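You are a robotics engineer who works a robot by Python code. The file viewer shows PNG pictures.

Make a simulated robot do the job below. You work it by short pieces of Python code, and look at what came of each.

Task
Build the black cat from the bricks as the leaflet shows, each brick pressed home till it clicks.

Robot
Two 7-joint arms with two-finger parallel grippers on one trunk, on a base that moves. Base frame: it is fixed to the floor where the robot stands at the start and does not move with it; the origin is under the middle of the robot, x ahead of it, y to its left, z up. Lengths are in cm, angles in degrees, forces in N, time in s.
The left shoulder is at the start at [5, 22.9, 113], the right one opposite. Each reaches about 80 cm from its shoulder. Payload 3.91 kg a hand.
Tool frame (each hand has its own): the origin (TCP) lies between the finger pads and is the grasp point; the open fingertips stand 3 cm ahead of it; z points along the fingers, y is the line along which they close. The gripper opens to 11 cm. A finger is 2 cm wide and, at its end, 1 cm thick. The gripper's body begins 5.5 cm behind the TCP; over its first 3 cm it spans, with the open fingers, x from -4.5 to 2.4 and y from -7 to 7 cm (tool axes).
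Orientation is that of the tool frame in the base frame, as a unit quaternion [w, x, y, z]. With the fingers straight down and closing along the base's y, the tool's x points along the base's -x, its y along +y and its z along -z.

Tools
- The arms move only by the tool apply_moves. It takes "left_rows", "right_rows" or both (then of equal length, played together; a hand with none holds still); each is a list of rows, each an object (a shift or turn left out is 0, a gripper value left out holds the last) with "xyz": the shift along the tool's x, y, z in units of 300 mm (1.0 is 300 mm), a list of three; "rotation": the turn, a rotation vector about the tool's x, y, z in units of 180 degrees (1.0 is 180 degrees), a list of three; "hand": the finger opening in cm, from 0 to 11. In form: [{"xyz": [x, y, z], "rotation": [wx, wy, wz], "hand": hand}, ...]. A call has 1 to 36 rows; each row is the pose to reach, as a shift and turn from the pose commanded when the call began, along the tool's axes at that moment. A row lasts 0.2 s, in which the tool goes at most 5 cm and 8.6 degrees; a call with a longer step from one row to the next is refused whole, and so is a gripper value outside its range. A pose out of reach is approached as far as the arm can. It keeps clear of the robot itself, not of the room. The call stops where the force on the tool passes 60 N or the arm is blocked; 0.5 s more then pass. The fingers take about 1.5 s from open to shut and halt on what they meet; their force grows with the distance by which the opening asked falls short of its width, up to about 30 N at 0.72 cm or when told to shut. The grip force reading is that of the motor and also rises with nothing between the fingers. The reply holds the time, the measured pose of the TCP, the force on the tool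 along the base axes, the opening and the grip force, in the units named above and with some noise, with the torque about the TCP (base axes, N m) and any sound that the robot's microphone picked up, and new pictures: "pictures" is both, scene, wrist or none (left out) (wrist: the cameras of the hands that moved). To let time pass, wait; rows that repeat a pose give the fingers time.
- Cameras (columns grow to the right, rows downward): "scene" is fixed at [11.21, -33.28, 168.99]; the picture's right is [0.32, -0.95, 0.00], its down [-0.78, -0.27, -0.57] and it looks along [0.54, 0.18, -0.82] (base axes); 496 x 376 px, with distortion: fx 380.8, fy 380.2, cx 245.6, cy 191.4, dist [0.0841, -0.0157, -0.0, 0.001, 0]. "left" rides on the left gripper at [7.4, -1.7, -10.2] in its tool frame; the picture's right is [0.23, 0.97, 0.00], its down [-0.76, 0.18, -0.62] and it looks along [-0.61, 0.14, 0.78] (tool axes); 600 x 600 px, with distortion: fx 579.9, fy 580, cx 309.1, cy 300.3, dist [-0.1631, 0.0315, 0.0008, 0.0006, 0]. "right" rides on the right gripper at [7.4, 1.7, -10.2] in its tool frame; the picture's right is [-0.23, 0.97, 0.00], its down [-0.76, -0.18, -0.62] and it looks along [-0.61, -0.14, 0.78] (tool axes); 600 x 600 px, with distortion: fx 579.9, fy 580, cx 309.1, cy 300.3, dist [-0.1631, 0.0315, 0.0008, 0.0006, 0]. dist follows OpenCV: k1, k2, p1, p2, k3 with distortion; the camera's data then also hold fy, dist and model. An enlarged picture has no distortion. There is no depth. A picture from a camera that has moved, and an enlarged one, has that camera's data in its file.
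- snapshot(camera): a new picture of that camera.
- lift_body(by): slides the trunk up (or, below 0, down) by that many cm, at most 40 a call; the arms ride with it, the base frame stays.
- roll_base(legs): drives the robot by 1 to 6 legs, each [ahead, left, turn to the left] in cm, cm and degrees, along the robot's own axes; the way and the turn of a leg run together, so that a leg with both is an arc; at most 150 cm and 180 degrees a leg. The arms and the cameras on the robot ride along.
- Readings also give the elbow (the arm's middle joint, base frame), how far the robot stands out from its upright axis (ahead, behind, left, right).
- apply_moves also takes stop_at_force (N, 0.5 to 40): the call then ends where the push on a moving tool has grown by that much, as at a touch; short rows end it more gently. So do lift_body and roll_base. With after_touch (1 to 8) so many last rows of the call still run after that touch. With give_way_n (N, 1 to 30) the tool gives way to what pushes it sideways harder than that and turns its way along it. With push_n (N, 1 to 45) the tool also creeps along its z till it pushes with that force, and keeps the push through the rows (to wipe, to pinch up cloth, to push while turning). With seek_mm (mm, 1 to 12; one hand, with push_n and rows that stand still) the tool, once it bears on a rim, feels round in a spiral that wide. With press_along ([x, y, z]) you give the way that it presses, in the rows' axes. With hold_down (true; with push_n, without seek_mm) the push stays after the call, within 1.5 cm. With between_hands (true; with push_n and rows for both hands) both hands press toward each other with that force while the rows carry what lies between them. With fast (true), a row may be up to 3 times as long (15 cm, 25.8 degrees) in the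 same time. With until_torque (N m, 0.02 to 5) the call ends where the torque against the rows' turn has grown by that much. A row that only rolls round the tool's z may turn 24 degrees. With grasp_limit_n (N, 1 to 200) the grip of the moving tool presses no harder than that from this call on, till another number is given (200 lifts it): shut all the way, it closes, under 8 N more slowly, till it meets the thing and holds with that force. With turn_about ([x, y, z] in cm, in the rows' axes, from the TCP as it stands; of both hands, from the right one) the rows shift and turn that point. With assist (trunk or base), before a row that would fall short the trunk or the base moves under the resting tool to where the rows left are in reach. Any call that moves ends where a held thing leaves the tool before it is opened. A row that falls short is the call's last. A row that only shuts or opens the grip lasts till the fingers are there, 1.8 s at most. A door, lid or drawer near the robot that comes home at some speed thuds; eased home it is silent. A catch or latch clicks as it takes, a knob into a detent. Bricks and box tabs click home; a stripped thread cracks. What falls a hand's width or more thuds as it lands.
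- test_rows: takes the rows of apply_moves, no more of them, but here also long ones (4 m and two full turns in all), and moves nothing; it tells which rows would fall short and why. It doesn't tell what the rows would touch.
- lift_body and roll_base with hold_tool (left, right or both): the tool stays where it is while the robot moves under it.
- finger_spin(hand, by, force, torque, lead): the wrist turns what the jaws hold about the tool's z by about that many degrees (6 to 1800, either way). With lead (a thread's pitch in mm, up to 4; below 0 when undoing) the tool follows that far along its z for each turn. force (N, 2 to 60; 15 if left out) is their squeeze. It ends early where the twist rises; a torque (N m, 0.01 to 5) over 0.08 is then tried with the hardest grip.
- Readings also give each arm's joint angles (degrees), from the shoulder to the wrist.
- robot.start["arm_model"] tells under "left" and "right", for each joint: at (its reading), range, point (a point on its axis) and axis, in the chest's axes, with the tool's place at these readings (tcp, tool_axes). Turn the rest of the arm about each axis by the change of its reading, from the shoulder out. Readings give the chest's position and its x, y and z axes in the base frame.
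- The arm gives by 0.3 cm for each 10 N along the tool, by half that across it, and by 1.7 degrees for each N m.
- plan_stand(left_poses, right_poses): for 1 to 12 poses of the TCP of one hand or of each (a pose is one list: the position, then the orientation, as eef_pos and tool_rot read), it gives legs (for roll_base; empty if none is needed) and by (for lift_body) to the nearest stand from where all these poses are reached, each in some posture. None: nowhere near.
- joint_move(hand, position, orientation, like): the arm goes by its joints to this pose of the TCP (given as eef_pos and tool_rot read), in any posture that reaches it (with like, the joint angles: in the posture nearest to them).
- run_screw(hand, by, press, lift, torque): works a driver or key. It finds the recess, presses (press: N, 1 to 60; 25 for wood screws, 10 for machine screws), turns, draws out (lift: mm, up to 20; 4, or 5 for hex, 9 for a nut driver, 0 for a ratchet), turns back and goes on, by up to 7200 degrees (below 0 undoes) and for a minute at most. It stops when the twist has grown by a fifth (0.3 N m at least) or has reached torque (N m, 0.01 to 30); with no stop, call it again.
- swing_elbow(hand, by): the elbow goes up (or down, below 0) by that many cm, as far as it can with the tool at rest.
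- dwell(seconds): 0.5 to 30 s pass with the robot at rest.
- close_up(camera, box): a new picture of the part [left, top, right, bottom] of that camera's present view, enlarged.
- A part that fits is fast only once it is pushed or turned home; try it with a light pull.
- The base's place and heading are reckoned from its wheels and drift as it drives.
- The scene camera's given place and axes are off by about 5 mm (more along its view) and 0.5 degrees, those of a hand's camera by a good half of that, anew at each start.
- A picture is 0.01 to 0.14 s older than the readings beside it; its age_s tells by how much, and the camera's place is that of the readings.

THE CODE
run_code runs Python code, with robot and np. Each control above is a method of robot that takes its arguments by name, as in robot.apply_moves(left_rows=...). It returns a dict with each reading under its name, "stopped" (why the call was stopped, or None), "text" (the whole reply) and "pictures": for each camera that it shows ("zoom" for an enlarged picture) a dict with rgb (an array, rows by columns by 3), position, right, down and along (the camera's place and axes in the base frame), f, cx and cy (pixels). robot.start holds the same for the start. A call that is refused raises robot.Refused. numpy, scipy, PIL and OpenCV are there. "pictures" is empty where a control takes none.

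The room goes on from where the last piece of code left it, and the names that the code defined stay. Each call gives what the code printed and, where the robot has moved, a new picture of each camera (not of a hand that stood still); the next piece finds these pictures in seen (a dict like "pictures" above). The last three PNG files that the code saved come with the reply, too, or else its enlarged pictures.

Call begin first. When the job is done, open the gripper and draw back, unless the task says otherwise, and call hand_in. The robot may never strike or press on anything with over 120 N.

Request:
begin()

```text
The code runs in /workdir/runs/start0.
t: 0.0
left_eef_pos: [47.0, 9.69, 101.17]
left_tool_rot: [0.0, -0.001, 1.0, -0.001]
left_force: [0.1, 0.0, 0.1]
left_moment: [0.03, 0.01, 0.02]
left_gripper_width: 11.01
left_grasp_force: 0.0
left_joint angles: [109.9, 27.4, -103.6, 93.4, -72.7, 85.0, -116.8]
left_elbow: [31.89, 35.48, 122.34]
right_eef_pos: [29.8, -18.9, 106.43]
right_tool_rot: [0.0, 0.0, 1.0, 0.001]
right_force: [-0.3, 0.0, -0.5]
right_moment: [0.0, 0.0, -0.01]
right_gripper_width: 10.98
right_grasp_force: 0.1
right_joint angles: [-13.0, 144.2, 32.4, 133.2, -42.5, 62.8, -126.3]
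right_elbow: [12.69, -40.4, 137.74]
trunk travel left (down, up): [-35.0, 15.3]
robot x, y, heading: [-0.04, 0.13, 0.1]
stands out: [51.7, 29.5, 42.0, 47.3]
chest position: [0.02, 0.07, 113.07]
chest axes: [[1.0, 0.0, 0.0], [0.0, 1.0, 0.0], [0.0, 0.0, 1.0]]
at 0 s; pictures: scene, right, left
```

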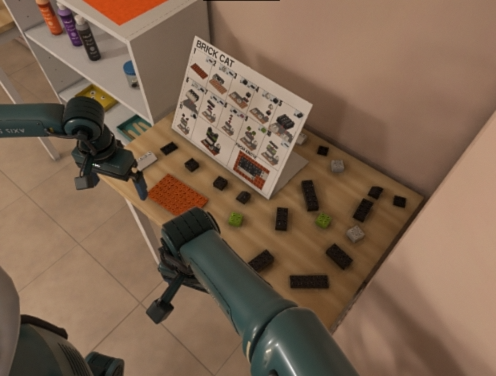

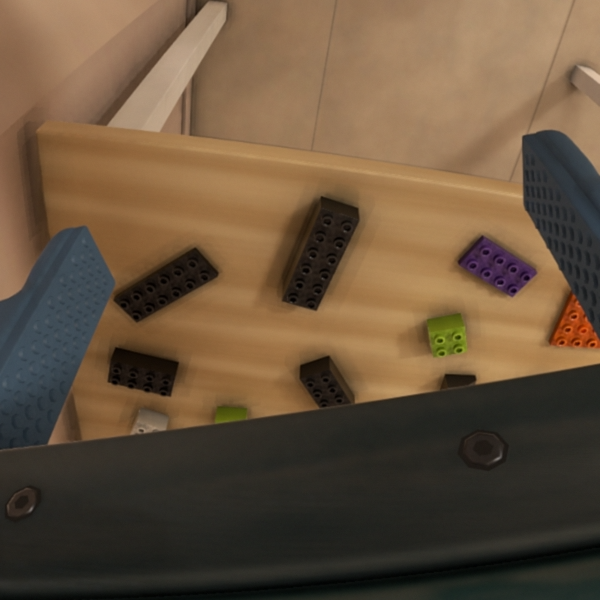

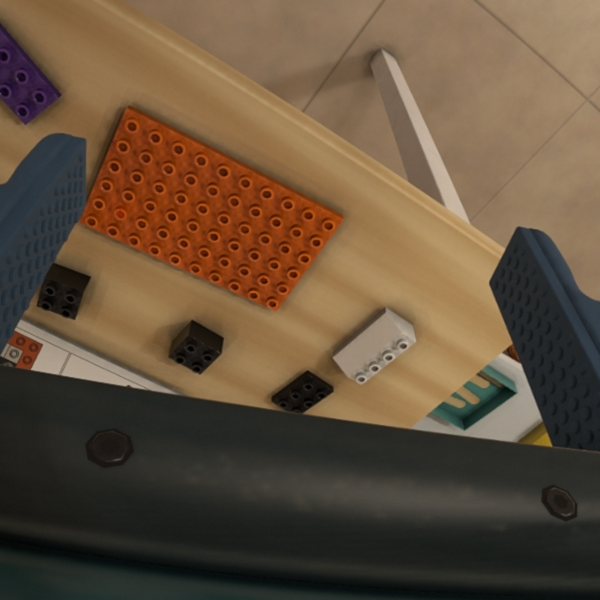

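```python
print(robot.start.keys())
r=robot.close_up(camera="scene", box=[165,30,320,200])
print(r['text'])
from PIL import Image
import cv2
z=r['pictures']['zoom']
print(z['rgb'].shape, {k:v for k,v in z.items() if k!='rgb'})
print(robot.start['arm_model'])
```

```text
dict_keys(['stopped', 'text', 't', 'left_eef_pos', 'left_tool_rot', 'left_force', 'left_moment', 'left_gripper_width', 'left_grasp_force', 'left_joint angles', 'left_elbow', 'right_eef_pos', 'right_tool_rot', 'right_force', 'right_moment', 'right_gripper_width', 'right_grasp_force', 'right_joint angles', 'right_elbow', 'trunk travel left (down, up)', 'robot x, y, heading', 'stands out', 'chest position', 'chest axes', 'pictures', 'arm_model'])
2.23 times; it has an f, cx and cy of its own
(375, 496, 3) {'position': array([ 11.21, -33.28, 168.99]), 'right': array([ 0.3214, -0.9469,  0.    ]), 'down': array([-0.7812, -0.2652, -0.5652]), 'along': array([ 0.5352,  0.1817, -0.825 ]), 'f': 850.4, 'cx': 254.8, 'cy': 355.8, 'age_s': 0.089}
{'left': {'at': [109.85, 27.41, -103.6, 93.42, -72.68, 84.98, -116.76], 'range': [[-66.0, 170.0], [-23.0, 147.0], [-147.0, 147.0], [2.0, 144.0], [-164.0, 164.0], [-115.0, 115.0], [-172.0, 172.0]], 'point': [[5.0, 16.46, 0.0], [5.0, 22.9, 0.0], [12.77, 27.18, 2.8], [31.89, 35.44, 9.21], [37.93, 27.73, 8.96], [47.11, 9.59, 7.19], [47.11, 9.59, 1.69]], 'axis': [[0.0, -1.0, 0.0], [-0.3396, 0.0, 0.9406], [-0.835, -0.4603, -0.3015], [0.2283, 0.2088, -0.9509], [-0.4499, 0.8888, 0.0872], [0.8922, 0.4516, 0.0003], [-0.0004, 0.0002, 1.0]], 'slides': [False, False, False, False, False, False, False], 'tcp': [47.12, 9.59, -11.81], 'tool_axes': [[-1.0, -0.0016, -0.0004], [-0.0016, 1.0, -0.0002], [0.0004, -0.0002, -1.0]]}, 'right': {'at': [-13.01, 144.18, 32.43, 133.2, -42.53, 62.79, -126.3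], 'range': [[-66.0, 170.0], [-23.0, 147.0], [-147.0, 147.0], [2.0, 144.0], [-164.0, 164.0], [-115.0, 115.0], [-172.0, 172.0]], 'point': [[5.0, -16.46, 0.0], [5.0, -22.9, 0.0], [6.7, -28.34, 7.35], [12.45, -40.17, 24.72], [18.98, -33.54, 21.65], [29.72, -18.9, 12.34], [29.71, -18.9, 6.84]], 'axis': [[0.0, -1.0, 0.0], [-0.9743, 0.0, 0.2252], [0.1826, -0.5853, 0.79], [-0.4112, 0.6844, 0.6021], [0.526, 0.7176, -0.4565], [-0.8063, 0.5916, 0.0009], [-0.0002, 0.0012, -1.0]], 'slides': [False, False, False, False, False, False, False], 'tcp': [29.71, -18.88, -6.66], 'tool_axes': [[-1.0, -0.0006, 0.0002], [-0.0006, 1.0, 0.0012], [-0.0002, 0.0012, -1.0]]}}
at 0 s; pictures: 002_zoom.png
```

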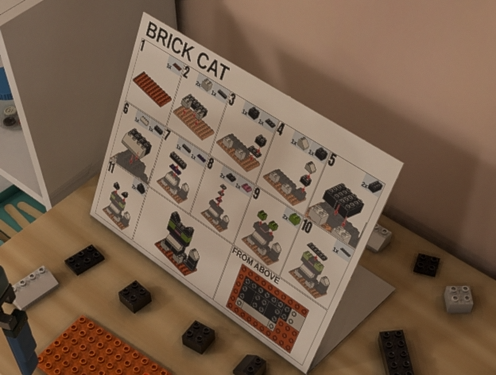

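```python
def save(name,rgb,scale=1):
    im=Image.fromarray(np.asarray(rgb).astype(np.uint8))
    if scale!=1: im=im.resize((int(im.width*scale),int(im.height*scale)),Image.LANCZOS)
    im.save(name)
for i,b in enumerate([[175,45,255,107],[235,65,315,127],[168,90,248,152]]):
    r=robot.close_up(camera="scene", box=b)
    save(f'z{i}.png',r['pictures']['zoom']['rgb'],2)
```

```text
at 0 s; pictures: z0.png, z1.png, z2.png
```

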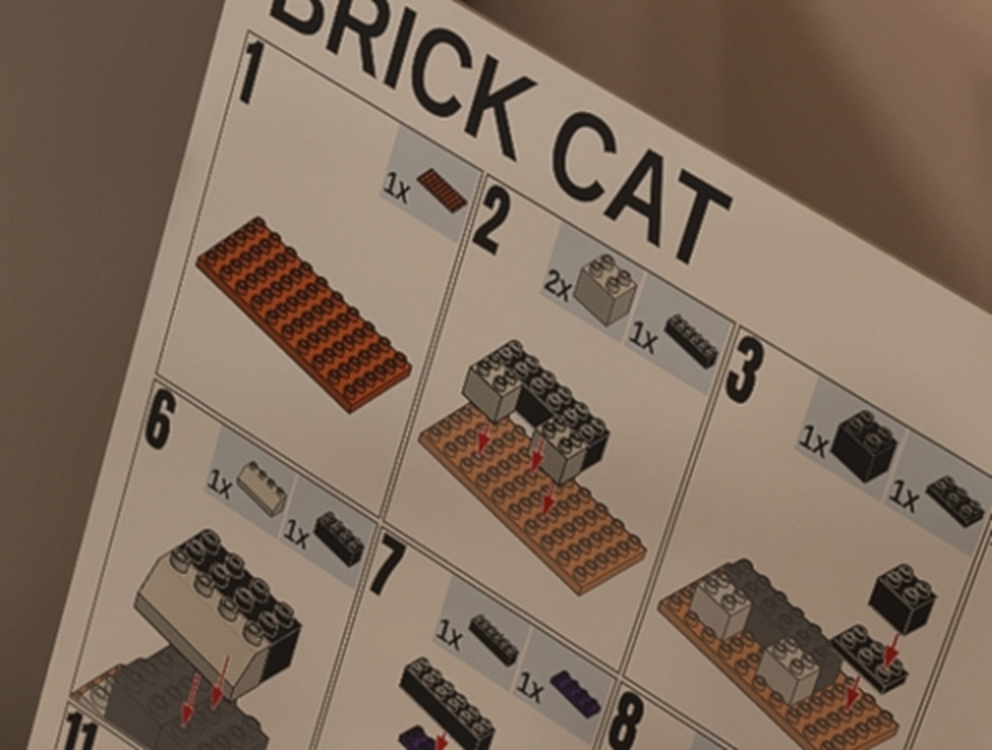

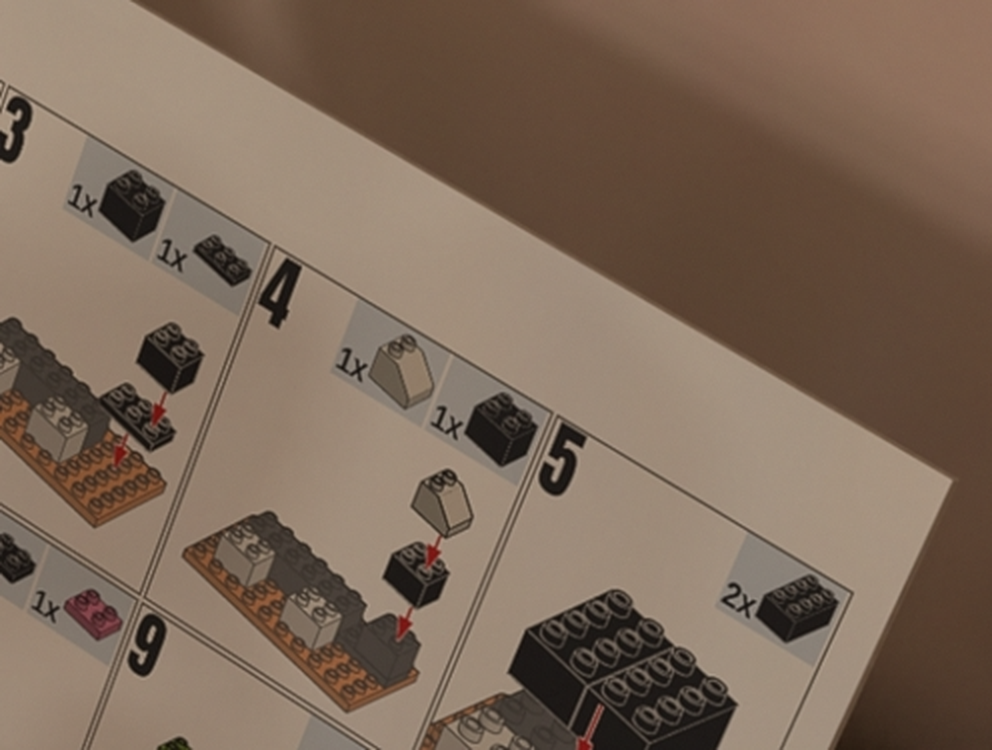

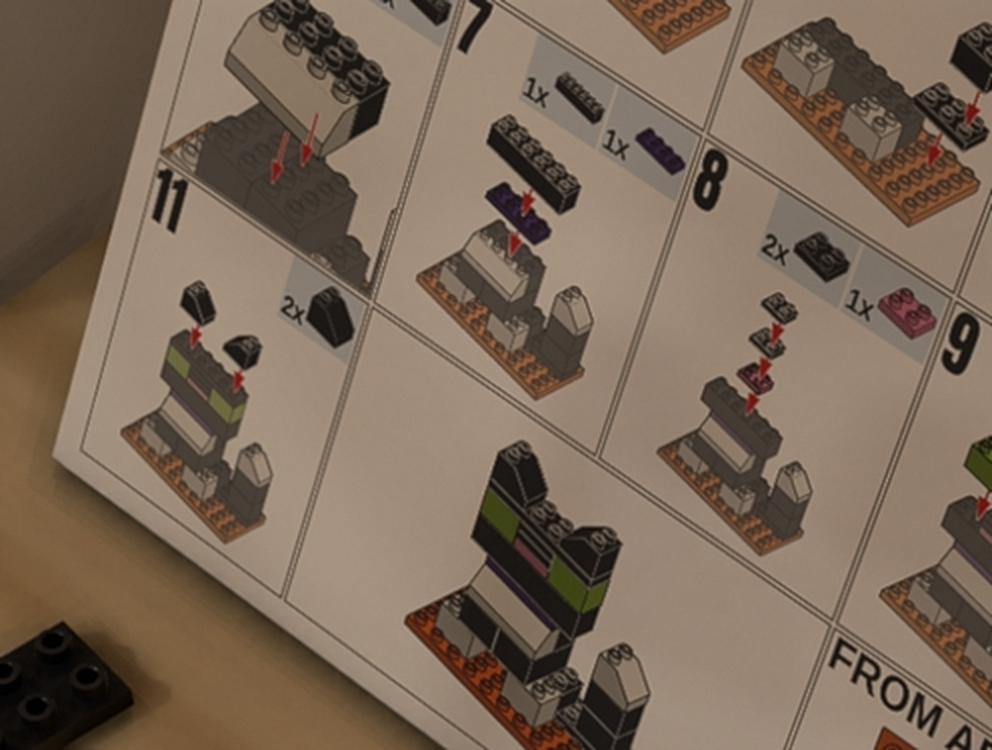

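```python
def mosaic(cam, box, step=(75,56), size=(83,63), F=None):
    tiles=[]
    xs=list(np.arange(box[0],box[2]-size[0]+step[0],step[0])); ys=list(np.arange(box[1],box[3]-size[1]+step[1],step[1]))
    for y in ys:
        for x in xs:
            tiles.append(robot.close_up(camera=cam, box=[int(x),int(y),int(x+size[0]),int(y+size[1])])['pictures']['zoom'])
    return tiles
def warp_tiles(tiles, Hfun, outsize):
    # Hfun: 3x3 mapping from normalised cam coords to out px
    acc=np.zeros((outsize[1],outsize[0],3),np.float32); w=np.zeros((outsize[1],outsize[0]),np.float32)
    for t in tiles:
        K=np.array([[t['f'],0,t['cx']],[0,t['f'],t['cy']],[0,0,1]])
        H=Hfun@np.linalg.inv(K)
        im=t['rgb'].astype(np.float32)
        m=np.zeros(im.shape[:2],np.float32); m[3:-3,3:-3]=1
        m=cv2.distanceTransform(m.astype(np.uint8),cv2.DIST_L2,3)
        a=cv2.warpPerspective(im,H,outsize,flags=cv2.INTER_CUBIC); mm=cv2.warpPerspective(m,H,outsize)
        acc+=a*mm[...,None]; w+=mm
    return np.clip(acc/np.maximum(w,1e-6)[...,None],0,255).astype(np.uint8)
tiles=mosaic('scene',[160,30,320,205])
print(len(tiles),[(t['f'],t['cx'],t['cy']) for t in tiles])
# corners in first zoom
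c=np.array([[143,12],[404,163],[307,373],[90,215]],float)
n=(c-[254.8,355.8])/850.4
W,Hh=2100,1485
H=cv2.getPerspectiveTransform(n.astype(np.float32),np.array([[0,0],[W,0],[W,Hh],[0,Hh]],np.float32))
L=warp_tiles(tiles,H,(W,Hh))
L2=np.clip(L.astype(float)*1.5,0,255)
save('leaf.png',L2)
```

```text
9 [(2296.4, 511.7, 962.7), (2294.2, 63.7, 961.9), (2297.5, -379.7, 959.2), (2279.9, 510.8, 628.2), (2279.9, 63.9, 628.2), (2277.1, -377.5, 625.5), (2265.5, 509.4, 294.1), (2265.5, 64.8, 294.1), (2271.3, -377.1, 293.8)]
at 0 s; pictures: none, as the robot has not moved
```

View /workdir/runs/start0/leaf.png

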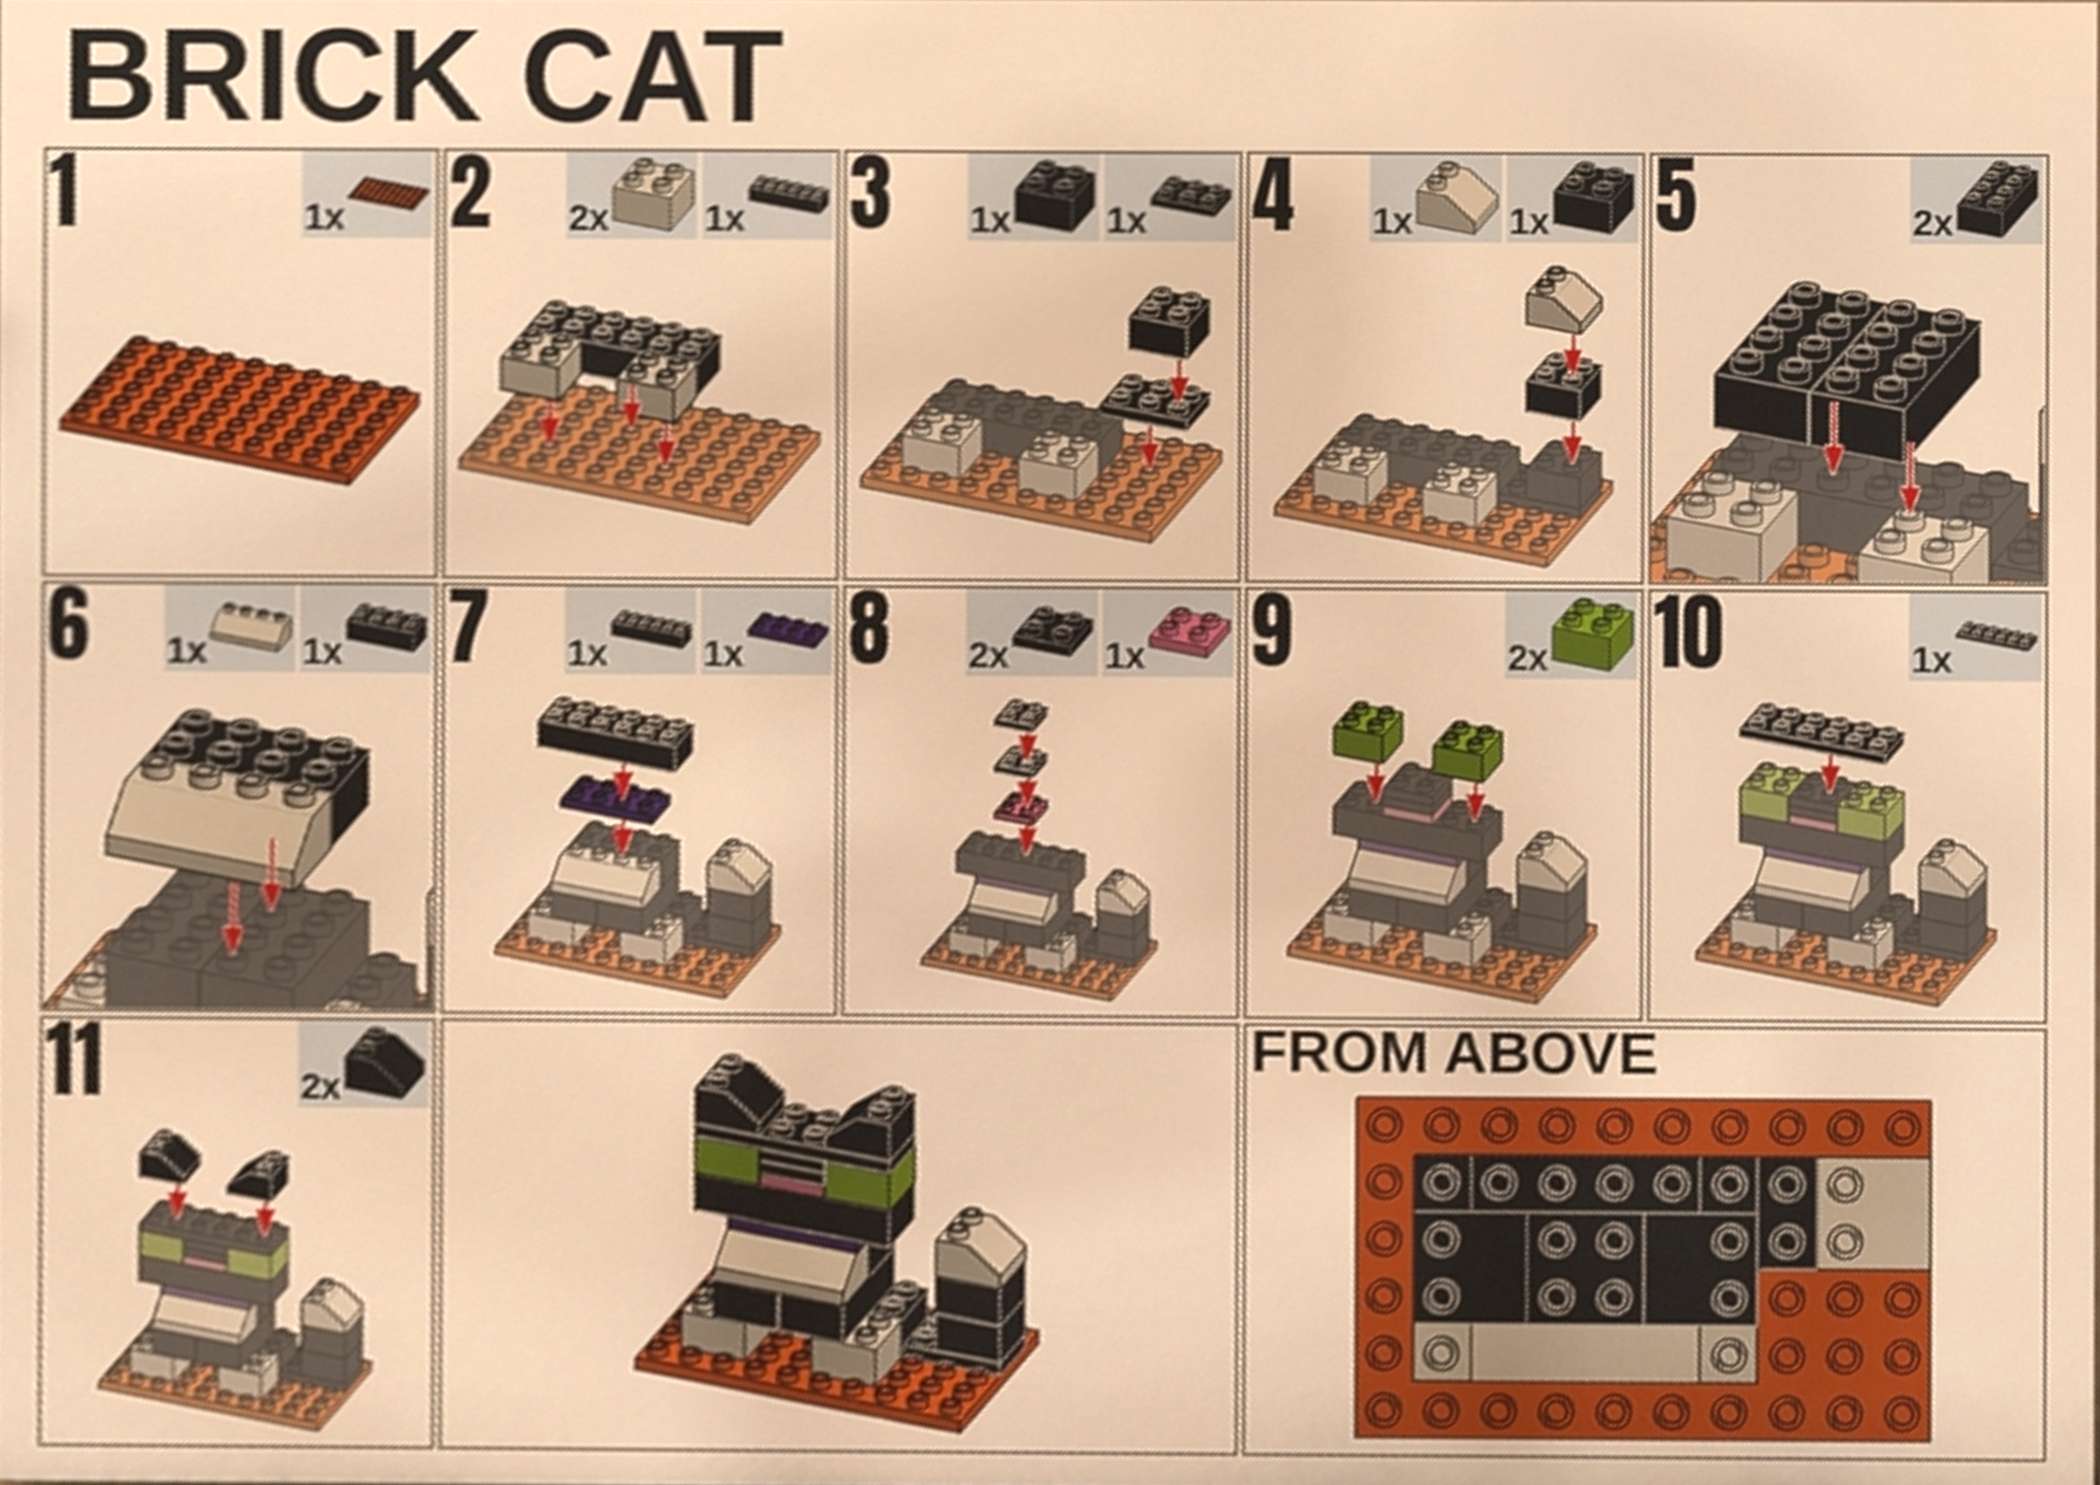

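```python
tiles=mosaic('scene',[110,110,440,340])
S=5.0
K=np.array([[380.8*S,0,(245.6-110)*S],[0,380.8*S,(191.4-110)*S],[0,0,1]])
M=warp_tiles(tiles,K,(int(330*S),int(230*S)))
def gam(im,g=0.65): return (255*(im/255.)**g).astype(np.uint8)
save('table.png',gam(M))
```

```text
at 0 s; pictures: table.png
```

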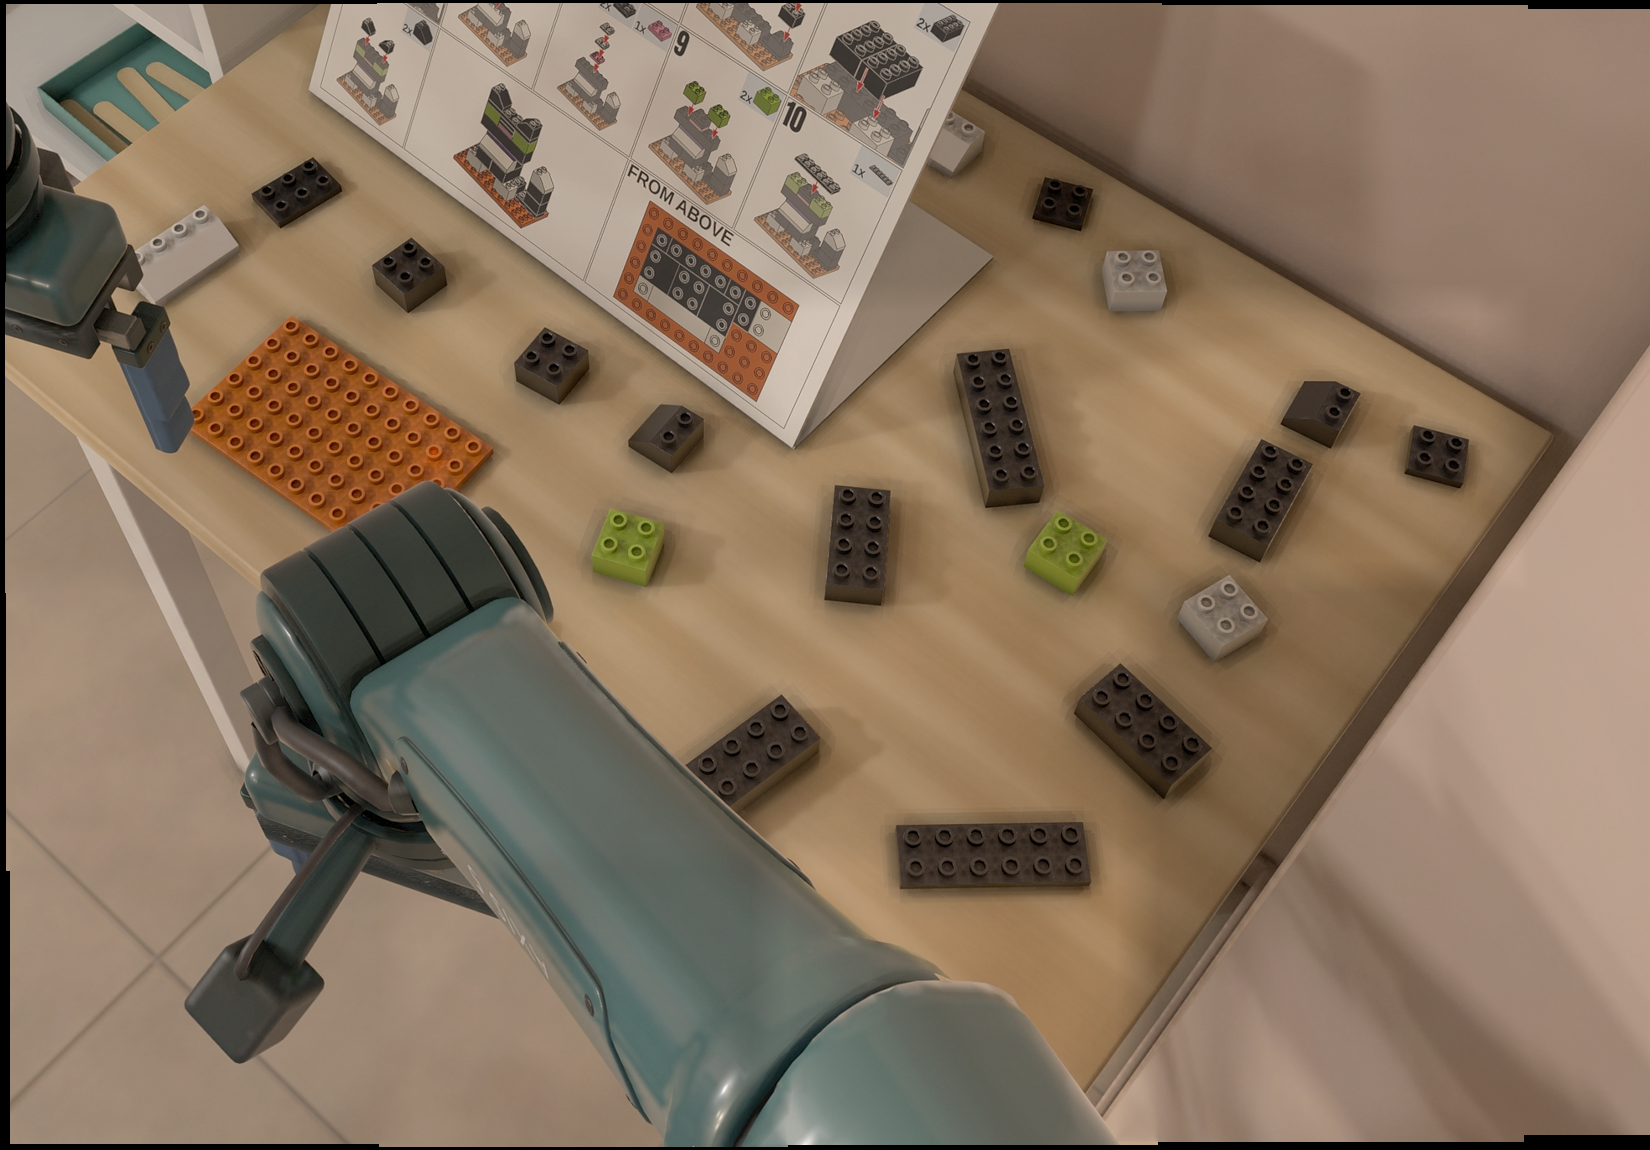

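View /workdir/runs/start0/table.png

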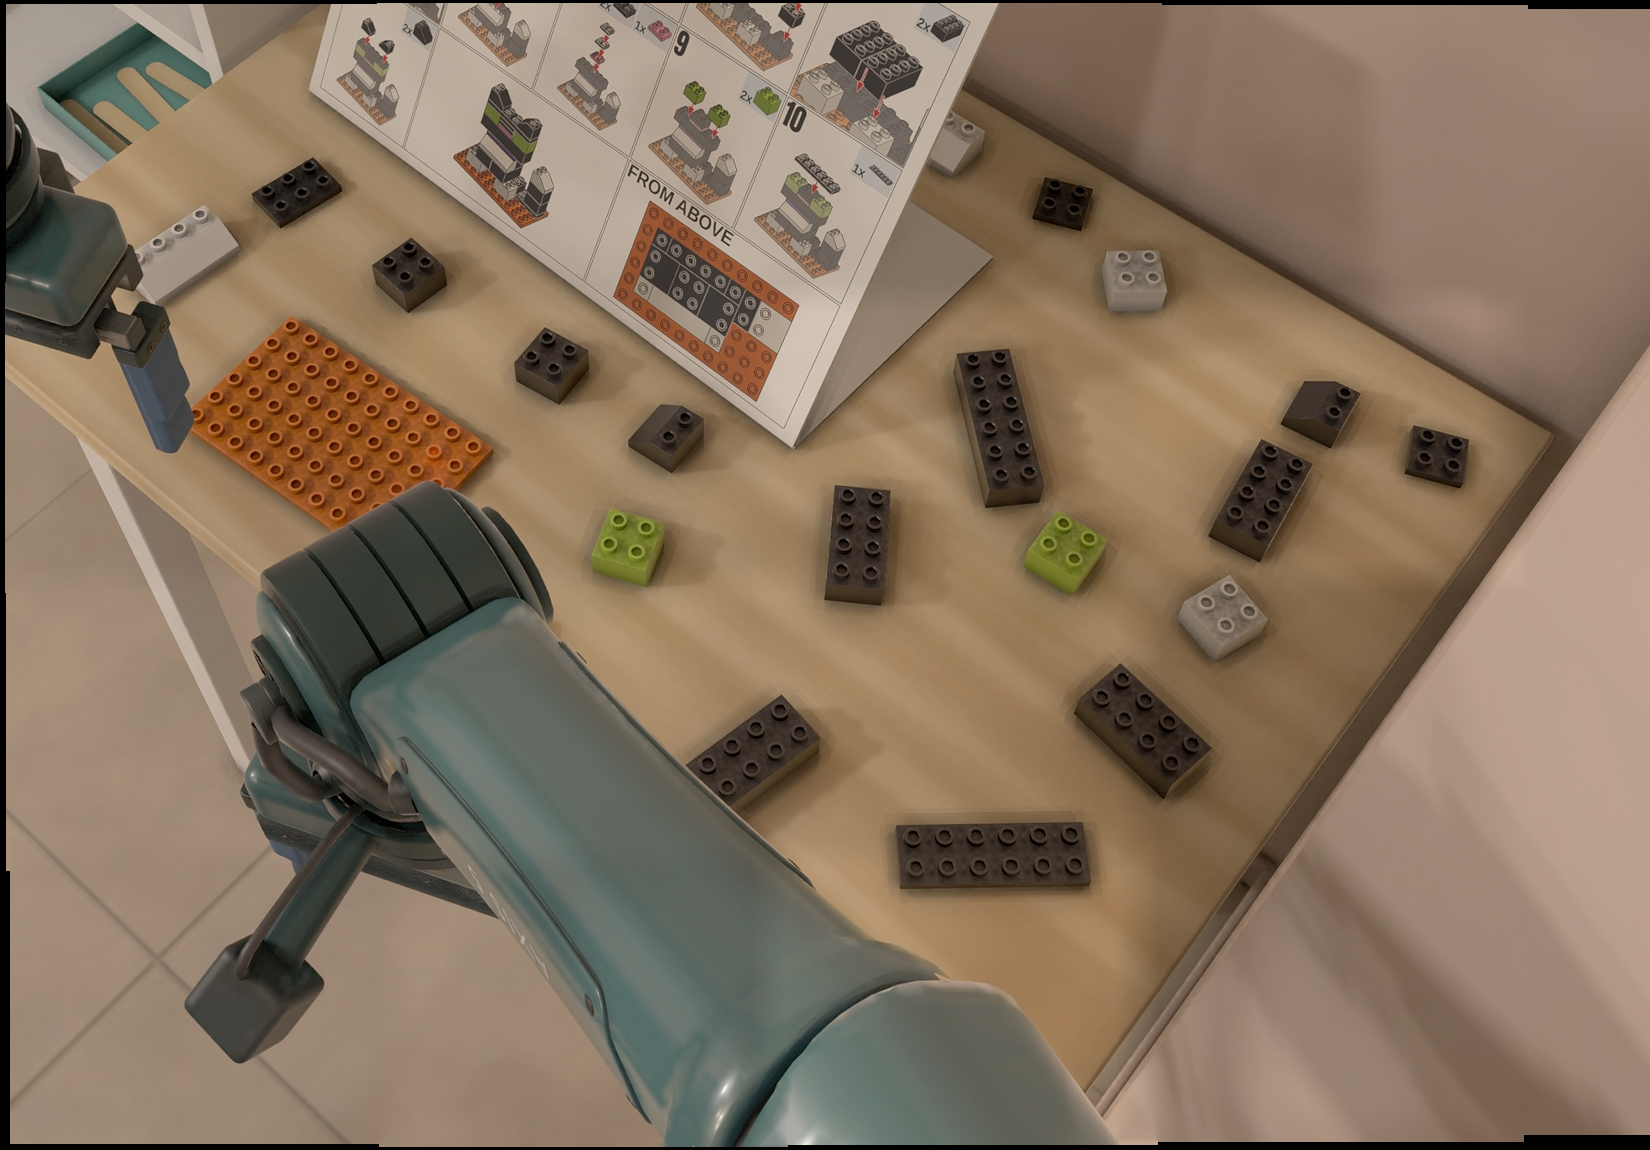

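```python
from scipy.spatial.transform import Rotation as Rot
from scipy.optimize import least_squares
np.set_printoptions(precision=3,suppress=True,linewidth=150)
P0=robot.start['pictures']
for k,v in P0.items(): print(k,{a:b for a,b in v.items() if a!='rgb'})
def Kof(p): return np.array([[p['f'],0,p['cx']],[0,p.get('fy',p['f']),p['cy']],[0,0,1]])
def Rof(p): return np.array([p['right'],p['down'],p['along']],float)
def ray(p,uv):
    d=np.array(p.get('dist',[0,0,0,0,0]),float)
    n=cv2.undistortPoints(np.array(uv,float).reshape(-1,1,2),Kof(p),d).reshape(-1,2)
    v=np.c_[n,np.ones(len(n))]@Rof(p)
    return v/np.linalg.norm(v,axis=1,keepdims=True)
def onz(p,uv,z):
    v=ray(p,uv); o=np.array(p['position'],float)
    return o+v*((z-o[2])/v[:,2:3])
def proj(p,X):
    X=np.array(X,float).reshape(-1,3)
    c=(X-np.array(p['position']))@Rof(p).T
    d=np.array(p.get('dist',[0,0,0,0,0]),float)
    return cv2.projectPoints(c,np.zeros(3),np.zeros(3),Kof(p),d)[0].reshape(-1,2)
def tri(obs):
    A=np.zeros((3,3));b=np.zeros(3)
    for p,uv in obs:
        v=ray(p,uv)[0]; Mx=np.eye(3)-np.outer(v,v); A+=Mx; b+=Mx@np.array(p['position'])
    return np.linalg.solve(A,b)
MS=dict(position=P0['scene']['position'],right=P0['scene']['right'],down=P0['scene']['down'],along=P0['scene']['along'],f=K[0,0],cx=K[0,2],cy=K[1,2])
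a=tri([(MS,[291,324]),(P0['left'],[272,303])]); b=tri([(MS,[473,445]),(P0['left'],[92,221])]); c=tri([(MS,[197,413]),(P0['left'],[329,224])])
print(a,b,c,np.linalg.norm(a-b)/9,np.linalg.norm(a-c)/5)
```

```text
scene {'position': array([ 11.21, -33.28, 168.99]), 'right': array([ 0.321, -0.947,  0.   ]), 'down': array([-0.781, -0.265, -0.565]), 'along': array([ 0.535,  0.182, -0.825]), 'f': 380.8, 'cx': 245.6, 'cy': 191.4, 'fy': 380.2, 'dist': array([ 0.084, -0.016, -0.   ,  0.001,  0.   ]), 'model': 'radial', 'age_s': 0.089}
right {'position': array([ 22.44, -17.3 , 116.52]), 'right': array([0.226, 0.974, 0.002]), 'down': array([ 0.761, -0.178,  0.625]), 'along': array([ 0.609, -0.14 , -0.781]), 'f': 579.9, 'cx': 309.1, 'cy': 300.3, 'fy': 580.0, 'dist': array([-0.163,  0.032,  0.001,  0.001,  0.   ]), 'model': 'radial', 'age_s': 0.049}
left {'position': array([ 39.78,   7.93, 111.55]), 'right': array([-0.228,  0.974, -0.   ]), 'down': array([0.761, 0.179, 0.624]), 'along': array([ 0.608,  0.142, -0.781]), 'f': 579.9, 'cx': 309.1, 'cy': 300.3, 'fy': 580.0, 'dist': array([-0.163,  0.032,  0.001,  0.001,  0.   ]), 'model': 'radial', 'age_s': 0.036}
[70.168 11.956 74.487] [64.372 -2.571 76.217] [62.147 14.61  74.261] 1.7485050749964335 1.690337533622176
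at 0 s; pictures: none, as the robot has not moved
```

```python
for X,u1,u2 in [(a,[291,324],[272,303]),(b,[473,445],[92,221]),(c,[197,413],[329,224])]:
    print(proj(MS,X)-u1,proj(P0['left'],X)-u2)
for z in (74,76,78):
    q=onz(P0['left'],[[272,303],[92,221],[329,224],[134,126]],z); s=onz(MS,[[291,324],[473,445],[197,413]],z)
    print(z,q,np.linalg.norm(q[0]-q[1])/9,np.linalg.norm(q[0]-q[2])/5,np.linalg.norm(q[3]-q[2])/9,np.linalg.norm(q[3]-q[1])/5)
    print(s,np.linalg.norm(s[0]-s[1])/9,np.linalg.norm(s[0]-s[2])/5)
g=tri([(MS,[629,535]),(P0['right'],[449,345])]); print(g, proj(MS,g),proj(P0['right'],g))
```

```text
[[0.74 7.94]] [[0.923 5.887]]
[[-1.493  9.542]] [[-0.311  7.696]]
[[-2.466 11.495]] [[-1.131  9.299]]
74 [[69.963 11.813 74.   ]
 [65.203 -3.214 74.   ]
 [61.487 14.535 74.   ]
 [56.826 -0.428 74.   ]] 1.7514064575733934 1.7805278160953328 1.7413469771139993 1.7655392349399257
[[71.018 12.499 74.   ]
 [66.3   -1.662 74.   ]
 [63.089 14.983 74.   ]] 1.6585417878595863 1.6618990812607226
76 [[68.356 11.606 76.   ]
 [63.849 -2.62  76.   ]
 [60.331 14.183 76.   ]
 [55.918  0.017 76.   ]] 1.6581224917905226 1.6856927792859924 1.6485988025673148 1.6715025246901294
[[69.759 11.535 76.   ]
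 [65.14  -2.328 76.   ]
 [61.996 13.967 76.   ]] 1.6236214428156945 1.6269080489149836
78 [[66.748 11.399 78.   ]
 [62.495 -2.027 78.   ]
 [59.175 13.831 78.   ]
 [55.01   0.462 78.   ]] 1.5648385260076525 1.5908577424766548 1.5558506280206301 1.5774658144403317
[[68.5   10.571 78.   ]
 [63.98  -2.994 78.   ]
 [60.904 12.951 78.   ]] 1.5887010977718052 1.5919170165692456
[ 62.433 -12.814  75.932] [[626.548 533.222]] [[447.245 344.614]]
at 0 s; pictures: none, as the robot has not moved
```

```python
ZT=76.3
items={'wslope4':([178,230],2),'plate23':([296,185],.8),'b22a':([409,262],2),'b22b':([550,351],2),'slopeA':([672,425],2),'greenA':([628,535],2),'b24a':([860,533],2),'b26a':([997,417],2),'greenB':([1068,541],2),
'w22a':([1137,267],2),'p22a':([1062,197],.8),'wslope2':([955,125],2),'slopeB':([1330,402],2),'p22b':([1440,450],.8),'b24b':([1264,488],2),'w22b':([1226,607],2),'b24c':([1146,720],2),'p26':([993,851],.8),'b26b':([730,768],2)}
for k,(uv,h) in items.items(): print(k,onz(MS,uv,ZT+h)[0])
for k,uv in dict(leafL=[310,92],leafR=[795,447],leafB=[993,258],tabFR=[1553,433],tabF=[965,92],tabR=[1090,1090],tabL=[80,187],tabL2=[330,15],tabN=[10,375],tabN2=[255,580]).items(): print(k,onz(MS,uv,ZT)[0])
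print('near right corner',onz(P0['right'],[[40,125],[520,185]],ZT))
print('purple',onz(P0['right'],[[497,266]],ZT+.8))
# leaflet top
p=dict(MS); p.update(f=850.4,cx=254.8,cy=355.8)
BL=onz(p,[90,215],ZT)[0];BR=onz(p,[307,373],ZT)[0]
print(BL,BR,np.linalg.norm(BL-BR))
u=(BR-BL)/np.linalg.norm(BR-BL)
for B,uv in((BL,[143,12]),(BR,[404,163])):
    v=ray(p,uv)[0];o=np.array(p['position']);t=((B-o)@u)/(v@u);print('top',o+t*v)
```

```text
wslope4 [72.662 20.141 78.3  ]
plate23 [79.217 15.455 77.1  ]
b22a [74.915  5.651 78.3  ]
b22b [71.407 -4.879 78.3  ]
slopeA [ 68.747 -13.383  78.3  ]
greenA [ 61.047 -13.446  78.3  ]
b24a [ 65.286 -25.536  78.3  ]
b26a [ 75.281 -30.907  78.3  ]
greenB [ 68.475 -36.523  78.3  ]
w22a [ 88.782 -36.414  78.3  ]
p22a [ 93.885 -30.873  77.1  ]
wslope2 [ 96.563 -23.099  78.3  ]
slopeB [ 82.495 -48.902  78.3  ]
p22b [ 82.087 -55.573  77.1  ]
b24b [ 75.393 -46.206  78.3  ]
w22b [ 67.165 -45.451  78.3  ]
b24c [ 59.205 -42.631  78.3  ]
p26 [ 50.221 -36.814  77.1  ]
b26b [ 49.723 -23.01   78.3  ]
leafL [87.533 18.494 76.3  ]
leafR [ 70.857 -20.217  76.3  ]
leafB [ 88.317 -27.843  76.3  ]
tabFR [ 86.037 -61.895  76.3  ]
tabF [101.543 -22.783  76.3  ]
tabR [ 40.477 -43.952  76.3  ]
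tabL [75.207 28.913 76.3  ]
tabL2 [94.568 20.266 76.3  ]
tabN [60.717 25.638 76.3  ]
tabN2 [52.757  5.639 76.3  ]
near right corner [[ 32.873 -40.265  76.3  ]
 [ 46.243  -5.729  76.3  ]]
purple [[53.151 -8.036 77.1  ]]
[87.532 18.565 76.3  ] [ 70.954 -20.18   76.3  ] 42.14259338066288
top [101.198  12.717 102.62 ]
top [ 84.665 -26.047 102.4  ]
at 0 s; pictures: none, as the robot has not moved
```

```python
save('s.png',gam(P0['scene']['rgb']),3)
r=robot.close_up(camera='right',box=[0,0,300,300]); save('r.png',gam(r['pictures']['zoom']['rgb']),1.5)
```

```text
at 0 s; pictures: s.png, r.png
```

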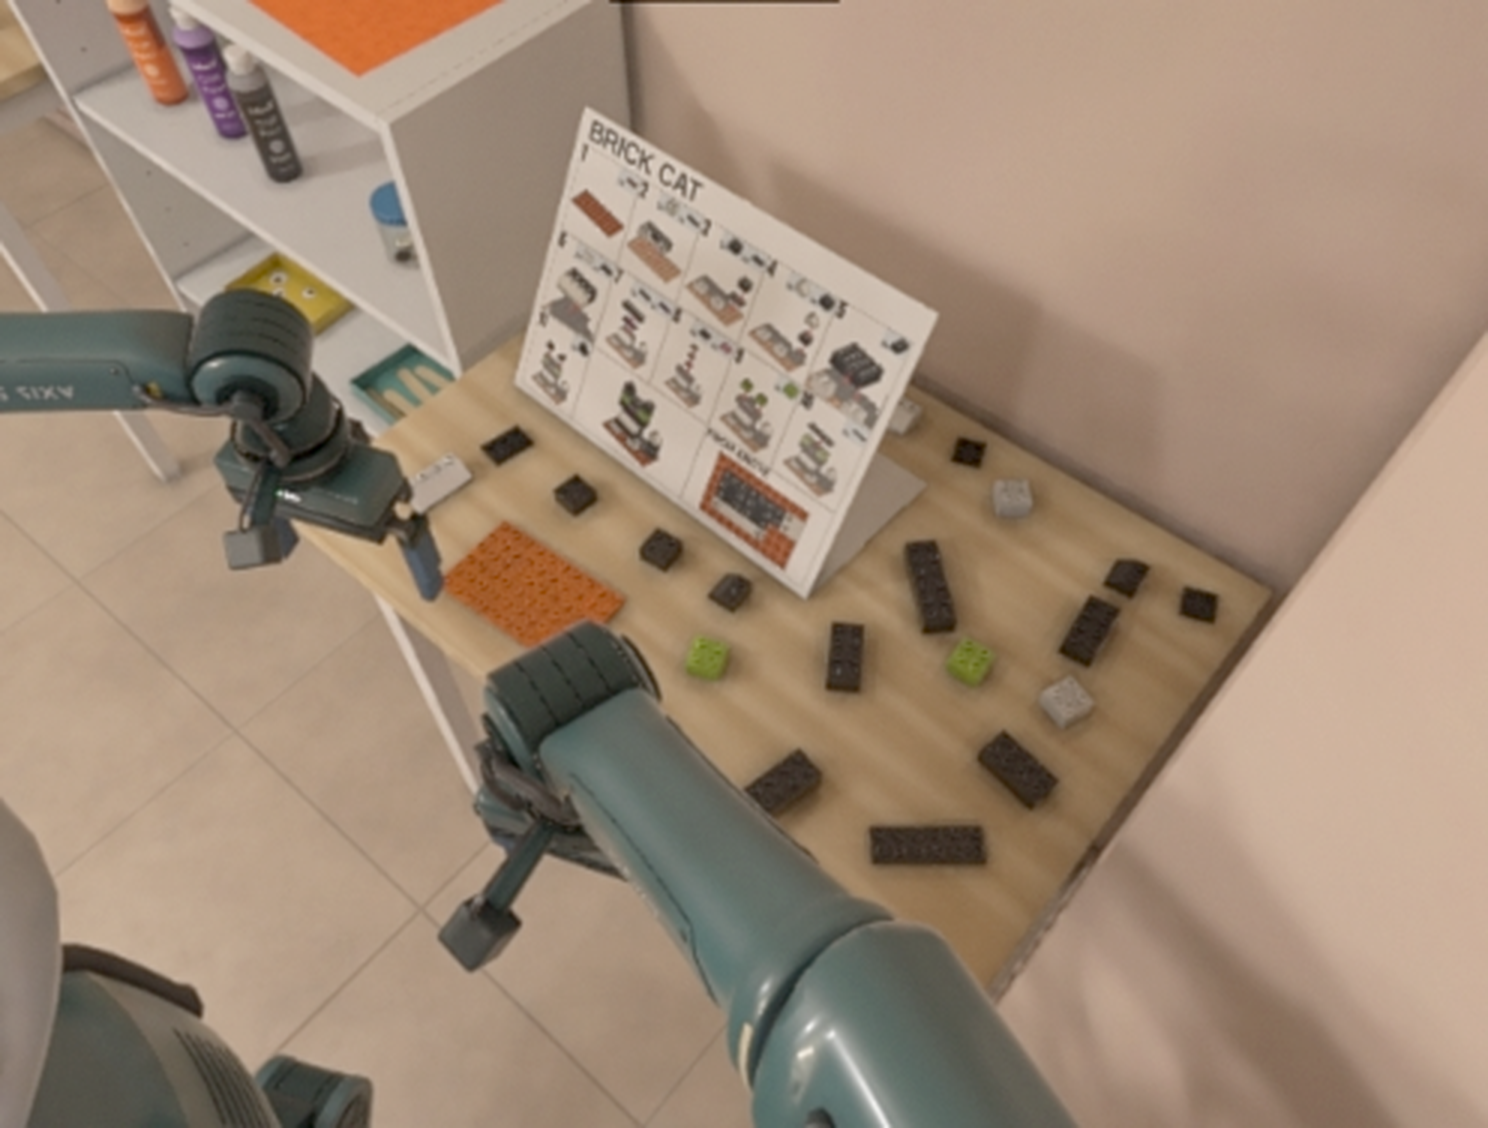

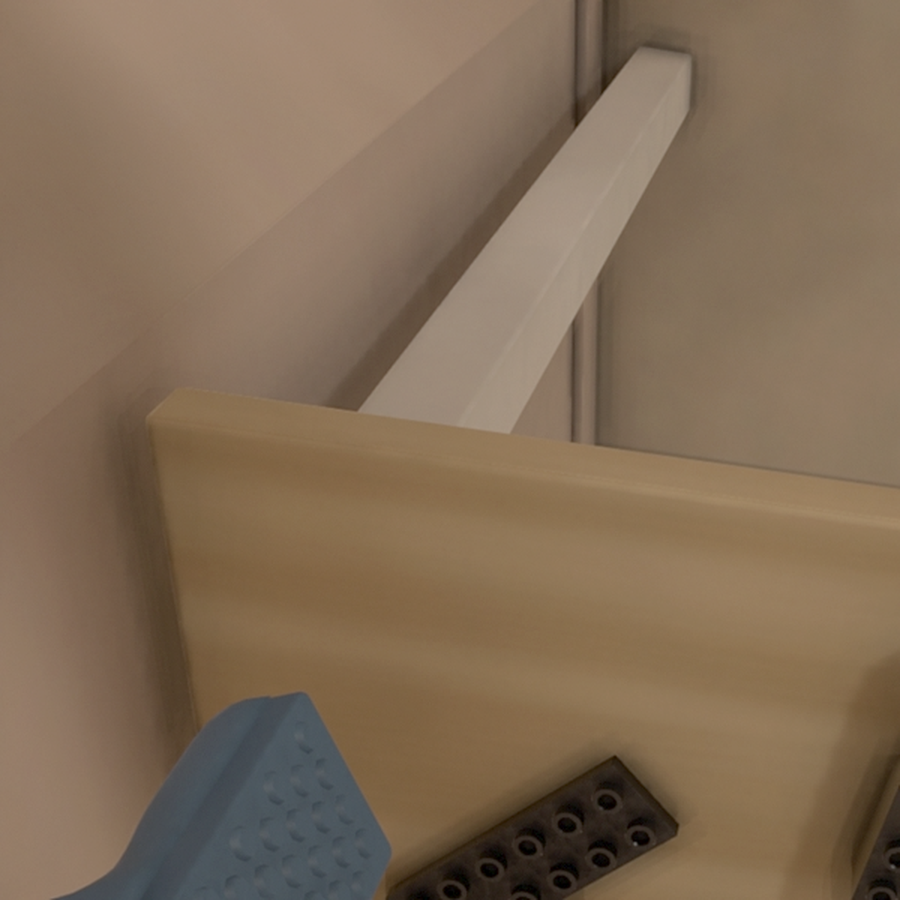

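```python
AM=robot.start['arm_model']
def q2R(q): return Rot.from_quat([q[1],q[2],q[3],q[0]]).as_matrix()
def R2q(R):
    q=Rot.from_matrix(R).as_quat(); return [float(q[3]),float(q[0]),float(q[1]),float(q[2])]
def fk(h,q):
    m=AM[h]; R=np.eye(3); t=np.zeros(3); pts=[]; axs=[]
    for i in range(7):
        p=np.array(m['point'][i]); a=np.array(m['axis'][i]); a=a/np.linalg.norm(a)
        pts.append(R@p+t); axs.append(R@a)
        Ri=Rot.from_rotvec(a*np.radians(q[i]-m['at'][i])).as_matrix()
        t=t+R@(p-Ri@p); R=R@Ri
    return R@np.array(m['tcp'])+t, R@np.array(m['tool_axes']).T, np.array(pts), np.array(axs)
ST=dict(robot.start)
def upd(r):
    for k,v in r.items():
        if k not in('pictures',): ST[k]=v
    return r
def chest(): return np.array(ST['chest position']), np.array(ST['chest axes']).T
rs=[upd(robot.dwell(seconds=0.5)) for i in range(6)]
for r in rs: print(r['left_eef_pos'],r['left_tool_rot'],r['left_joint angles'],r['right_eef_pos'],r['chest position'],r['robot x, y, heading'])
print(rs[-1]['text'])
s=robot.snapshot(camera='left'); print(s.keys(), s['text'])
s=robot.snapshot(camera='left'); print({a:b for a,b in s['pictures']['left'].items() if a!='rgb'})
s=robot.snapshot(camera='left'); print({a:b for a,b in s['pictures']['left'].items() if a!='rgb'})
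for h in('left','right'):
    p=np.array(AM[h]['point']); print(np.linalg.norm(p[3]-p[1]),np.linalg.norm(p[5]-p[3]),np.linalg.norm(p[5]-p[1]))
    print(fk(h,[0,0,0,0,0,0,0]))
```

```text
[46.99, 9.69, 101.17] [0.0, -0.001, 1.0, -0.001] [109.9, 27.4, -103.6, 93.4, -72.7, 85.0, -116.8] [29.8, -18.9, 106.43] [0.02, 0.07, 113.07] [-0.04, 0.13, 0.1]
[47.0, 9.69, 101.17] [0.0, -0.001, 1.0, -0.001] [109.9, 27.4, -103.6, 93.4, -72.7, 85.0, -116.8] [29.8, -18.9, 106.43] [0.02, 0.07, 113.07] [-0.04, 0.13, 0.1]
[47.0, 9.69, 101.17] [0.0, -0.001, 1.0, -0.001] [109.9, 27.4, -103.6, 93.4, -72.7, 85.0, -116.8] [29.8, -18.9, 106.43] [0.02, 0.07, 113.07] [-0.04, 0.13, 0.1]
[47.0, 9.69, 101.17] [0.0, -0.001, 1.0, -0.001] [109.9, 27.4, -103.6, 93.4, -72.7, 85.0, -116.8] [29.8, -18.9, 106.43] [0.02, 0.07, 113.07] [-0.04, 0.13, 0.1]
[47.0, 9.69, 101.17] [0.0, -0.001, 1.0, -0.001] [109.9, 27.4, -103.6, 93.4, -72.7, 85.0, -116.8] [29.8, -18.9, 106.43] [0.02, 0.07, 113.07] [-0.04, 0.13, 0.1]
[47.0, 9.69, 101.17] [0.0, -0.001, 1.0, -0.001] [109.9, 27.4, -103.6, 93.4, -72.7, 85.0, -116.8] [29.8, -18.9, 106.43] [0.02, 0.07, 113.07] [-0.04, 0.13, 0.1]
t: 3.1
left_eef_pos: [47.0, 9.69, 101.17]
left_tool_rot: [0.0, -0.001, 1.0, -0.001]
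left_force: [-0.1, 0.0, -0.4]
left_mean force: [-0.01, 0.12, -0.26]
left_moment: [0.02, 0.02, -0.01]
left_gripper_width: 11.01
left_grasp_force: 0.1
left_joint angles: [109.9, 27.4, -103.6, 93.4, -72.7, 85.0, -116.8]
left_elbow: [31.89, 35.48, 122.34]
right_eef_pos: [29.8, -18.9, 106.43]
right_tool_rot: [0.0, 0.0, 1.0, 0.001]
right_force: [-0.4, 0.4, -0.8]
right_mean force: [-0.15, 0.04, -0.02]
right_moment: [-0.01, 0.03, 0.01]
right_gripper_width: 10.98
right_grasp_force: 0.0
right_joint angles: [-13.0, 144.2, 32.4, 133.2, -42.5, 62.8, -126.3]
right_elbow: [12.69, -40.4, 137.74]
trunk travel left (down, up): [-35.0, 15.3]
robot x, y, heading: [-0.04, 0.13, 0.1]
stands out: [51.7, 29.5, 42.0, 47.3]
chest position: [0.02, 0.07, 113.07]
chest axes: [[1.0, 0.0, 0.0], [0.0, 1.0, 0.0], [0.0, 0.0, 1.0]]
dict_keys(['stopped', 'text', 'taken', 'pictures']) taken
{'position': array([ 39.78,   7.93, 111.55]), 'right': array([-0.228,  0.974, -0.   ]), 'down': array([0.761, 0.179, 0.624]), 'along': array([ 0.608,  0.142, -0.781]), 'f': 579.9, 'cx': 309.1, 'cy': 300.3, 'fy': 580.0, 'dist': array([-0.163,  0.032,  0.001,  0.001,  0.   ]), 'model': 'radial', 'age_s': 0.023}
{'position': array([ 39.78,   7.93, 111.55]), 'right': array([-0.228,  0.974, -0.   ]), 'down': array([0.761, 0.179, 0.624]), 'along': array([ 0.608,  0.142, -0.781]), 'f': 579.9, 'cx': 309.1, 'cy': 300.3, 'fy': 580.0, 'dist': array([-0.163,  0.032,  0.001,  0.001,  0.   ]), 'model': 'radial', 'age_s': 0.023}
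31.06682796810772 30.065782876885145 44.744880154046676
(array([  5.005,  22.9  , -80.002]), array([[-1., -0.,  0.],
       [-0.,  1., -0.],
       [-0., -0., -1.]]), array([[  5.   ,  16.46 ,   0.   ],
       [  5.   ,  22.9  ,   0.   ],
       [  4.995,  22.897,  -9.302],
       [  6.998,  22.902, -31.002],
       [  5.004,  22.896, -40.594],
       [  4.997,  22.896, -61.002],
       [  5.   ,  22.897, -66.502]]), array([[ 0., -1.,  0.],
       [ 1.,  0.,  0.],
       [-0.,  0.,  1.],
       [-0., -1.,  0.],
       [-0.,  0.,  1.],
       [-0., -1.,  0.],
       [-0.,  0.,  1.]]))
31.061773935176337 30.06543197760511 27.9169124367291
(array([  5.011, -22.892, -79.996]), array([[-1., -0., -0.],
       [-0.,  1.,  0.],
       [ 0.,  0., -1.]]), array([[  5.   , -16.46 ,   0.   ],
       [  5.   , -22.9  ,   0.   ],
       [  5.   , -22.904,  -9.301],
       [  7.   , -22.9  , -30.997],
       [  5.004, -22.904, -40.591],
       [  4.998, -22.895, -60.996],
       [  5.009, -22.897, -66.496]]), array([[ 0., -1.,  0.],
       [-1.,  0.,  0.],
       [-0.,  0., -1.],
       [ 0., -1., -0.],
       [-0.,  0., -1.],
       [ 0., -1., -0.],
       [-0.,  0., -1.]]))
at 3 s; pictures: scene
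```

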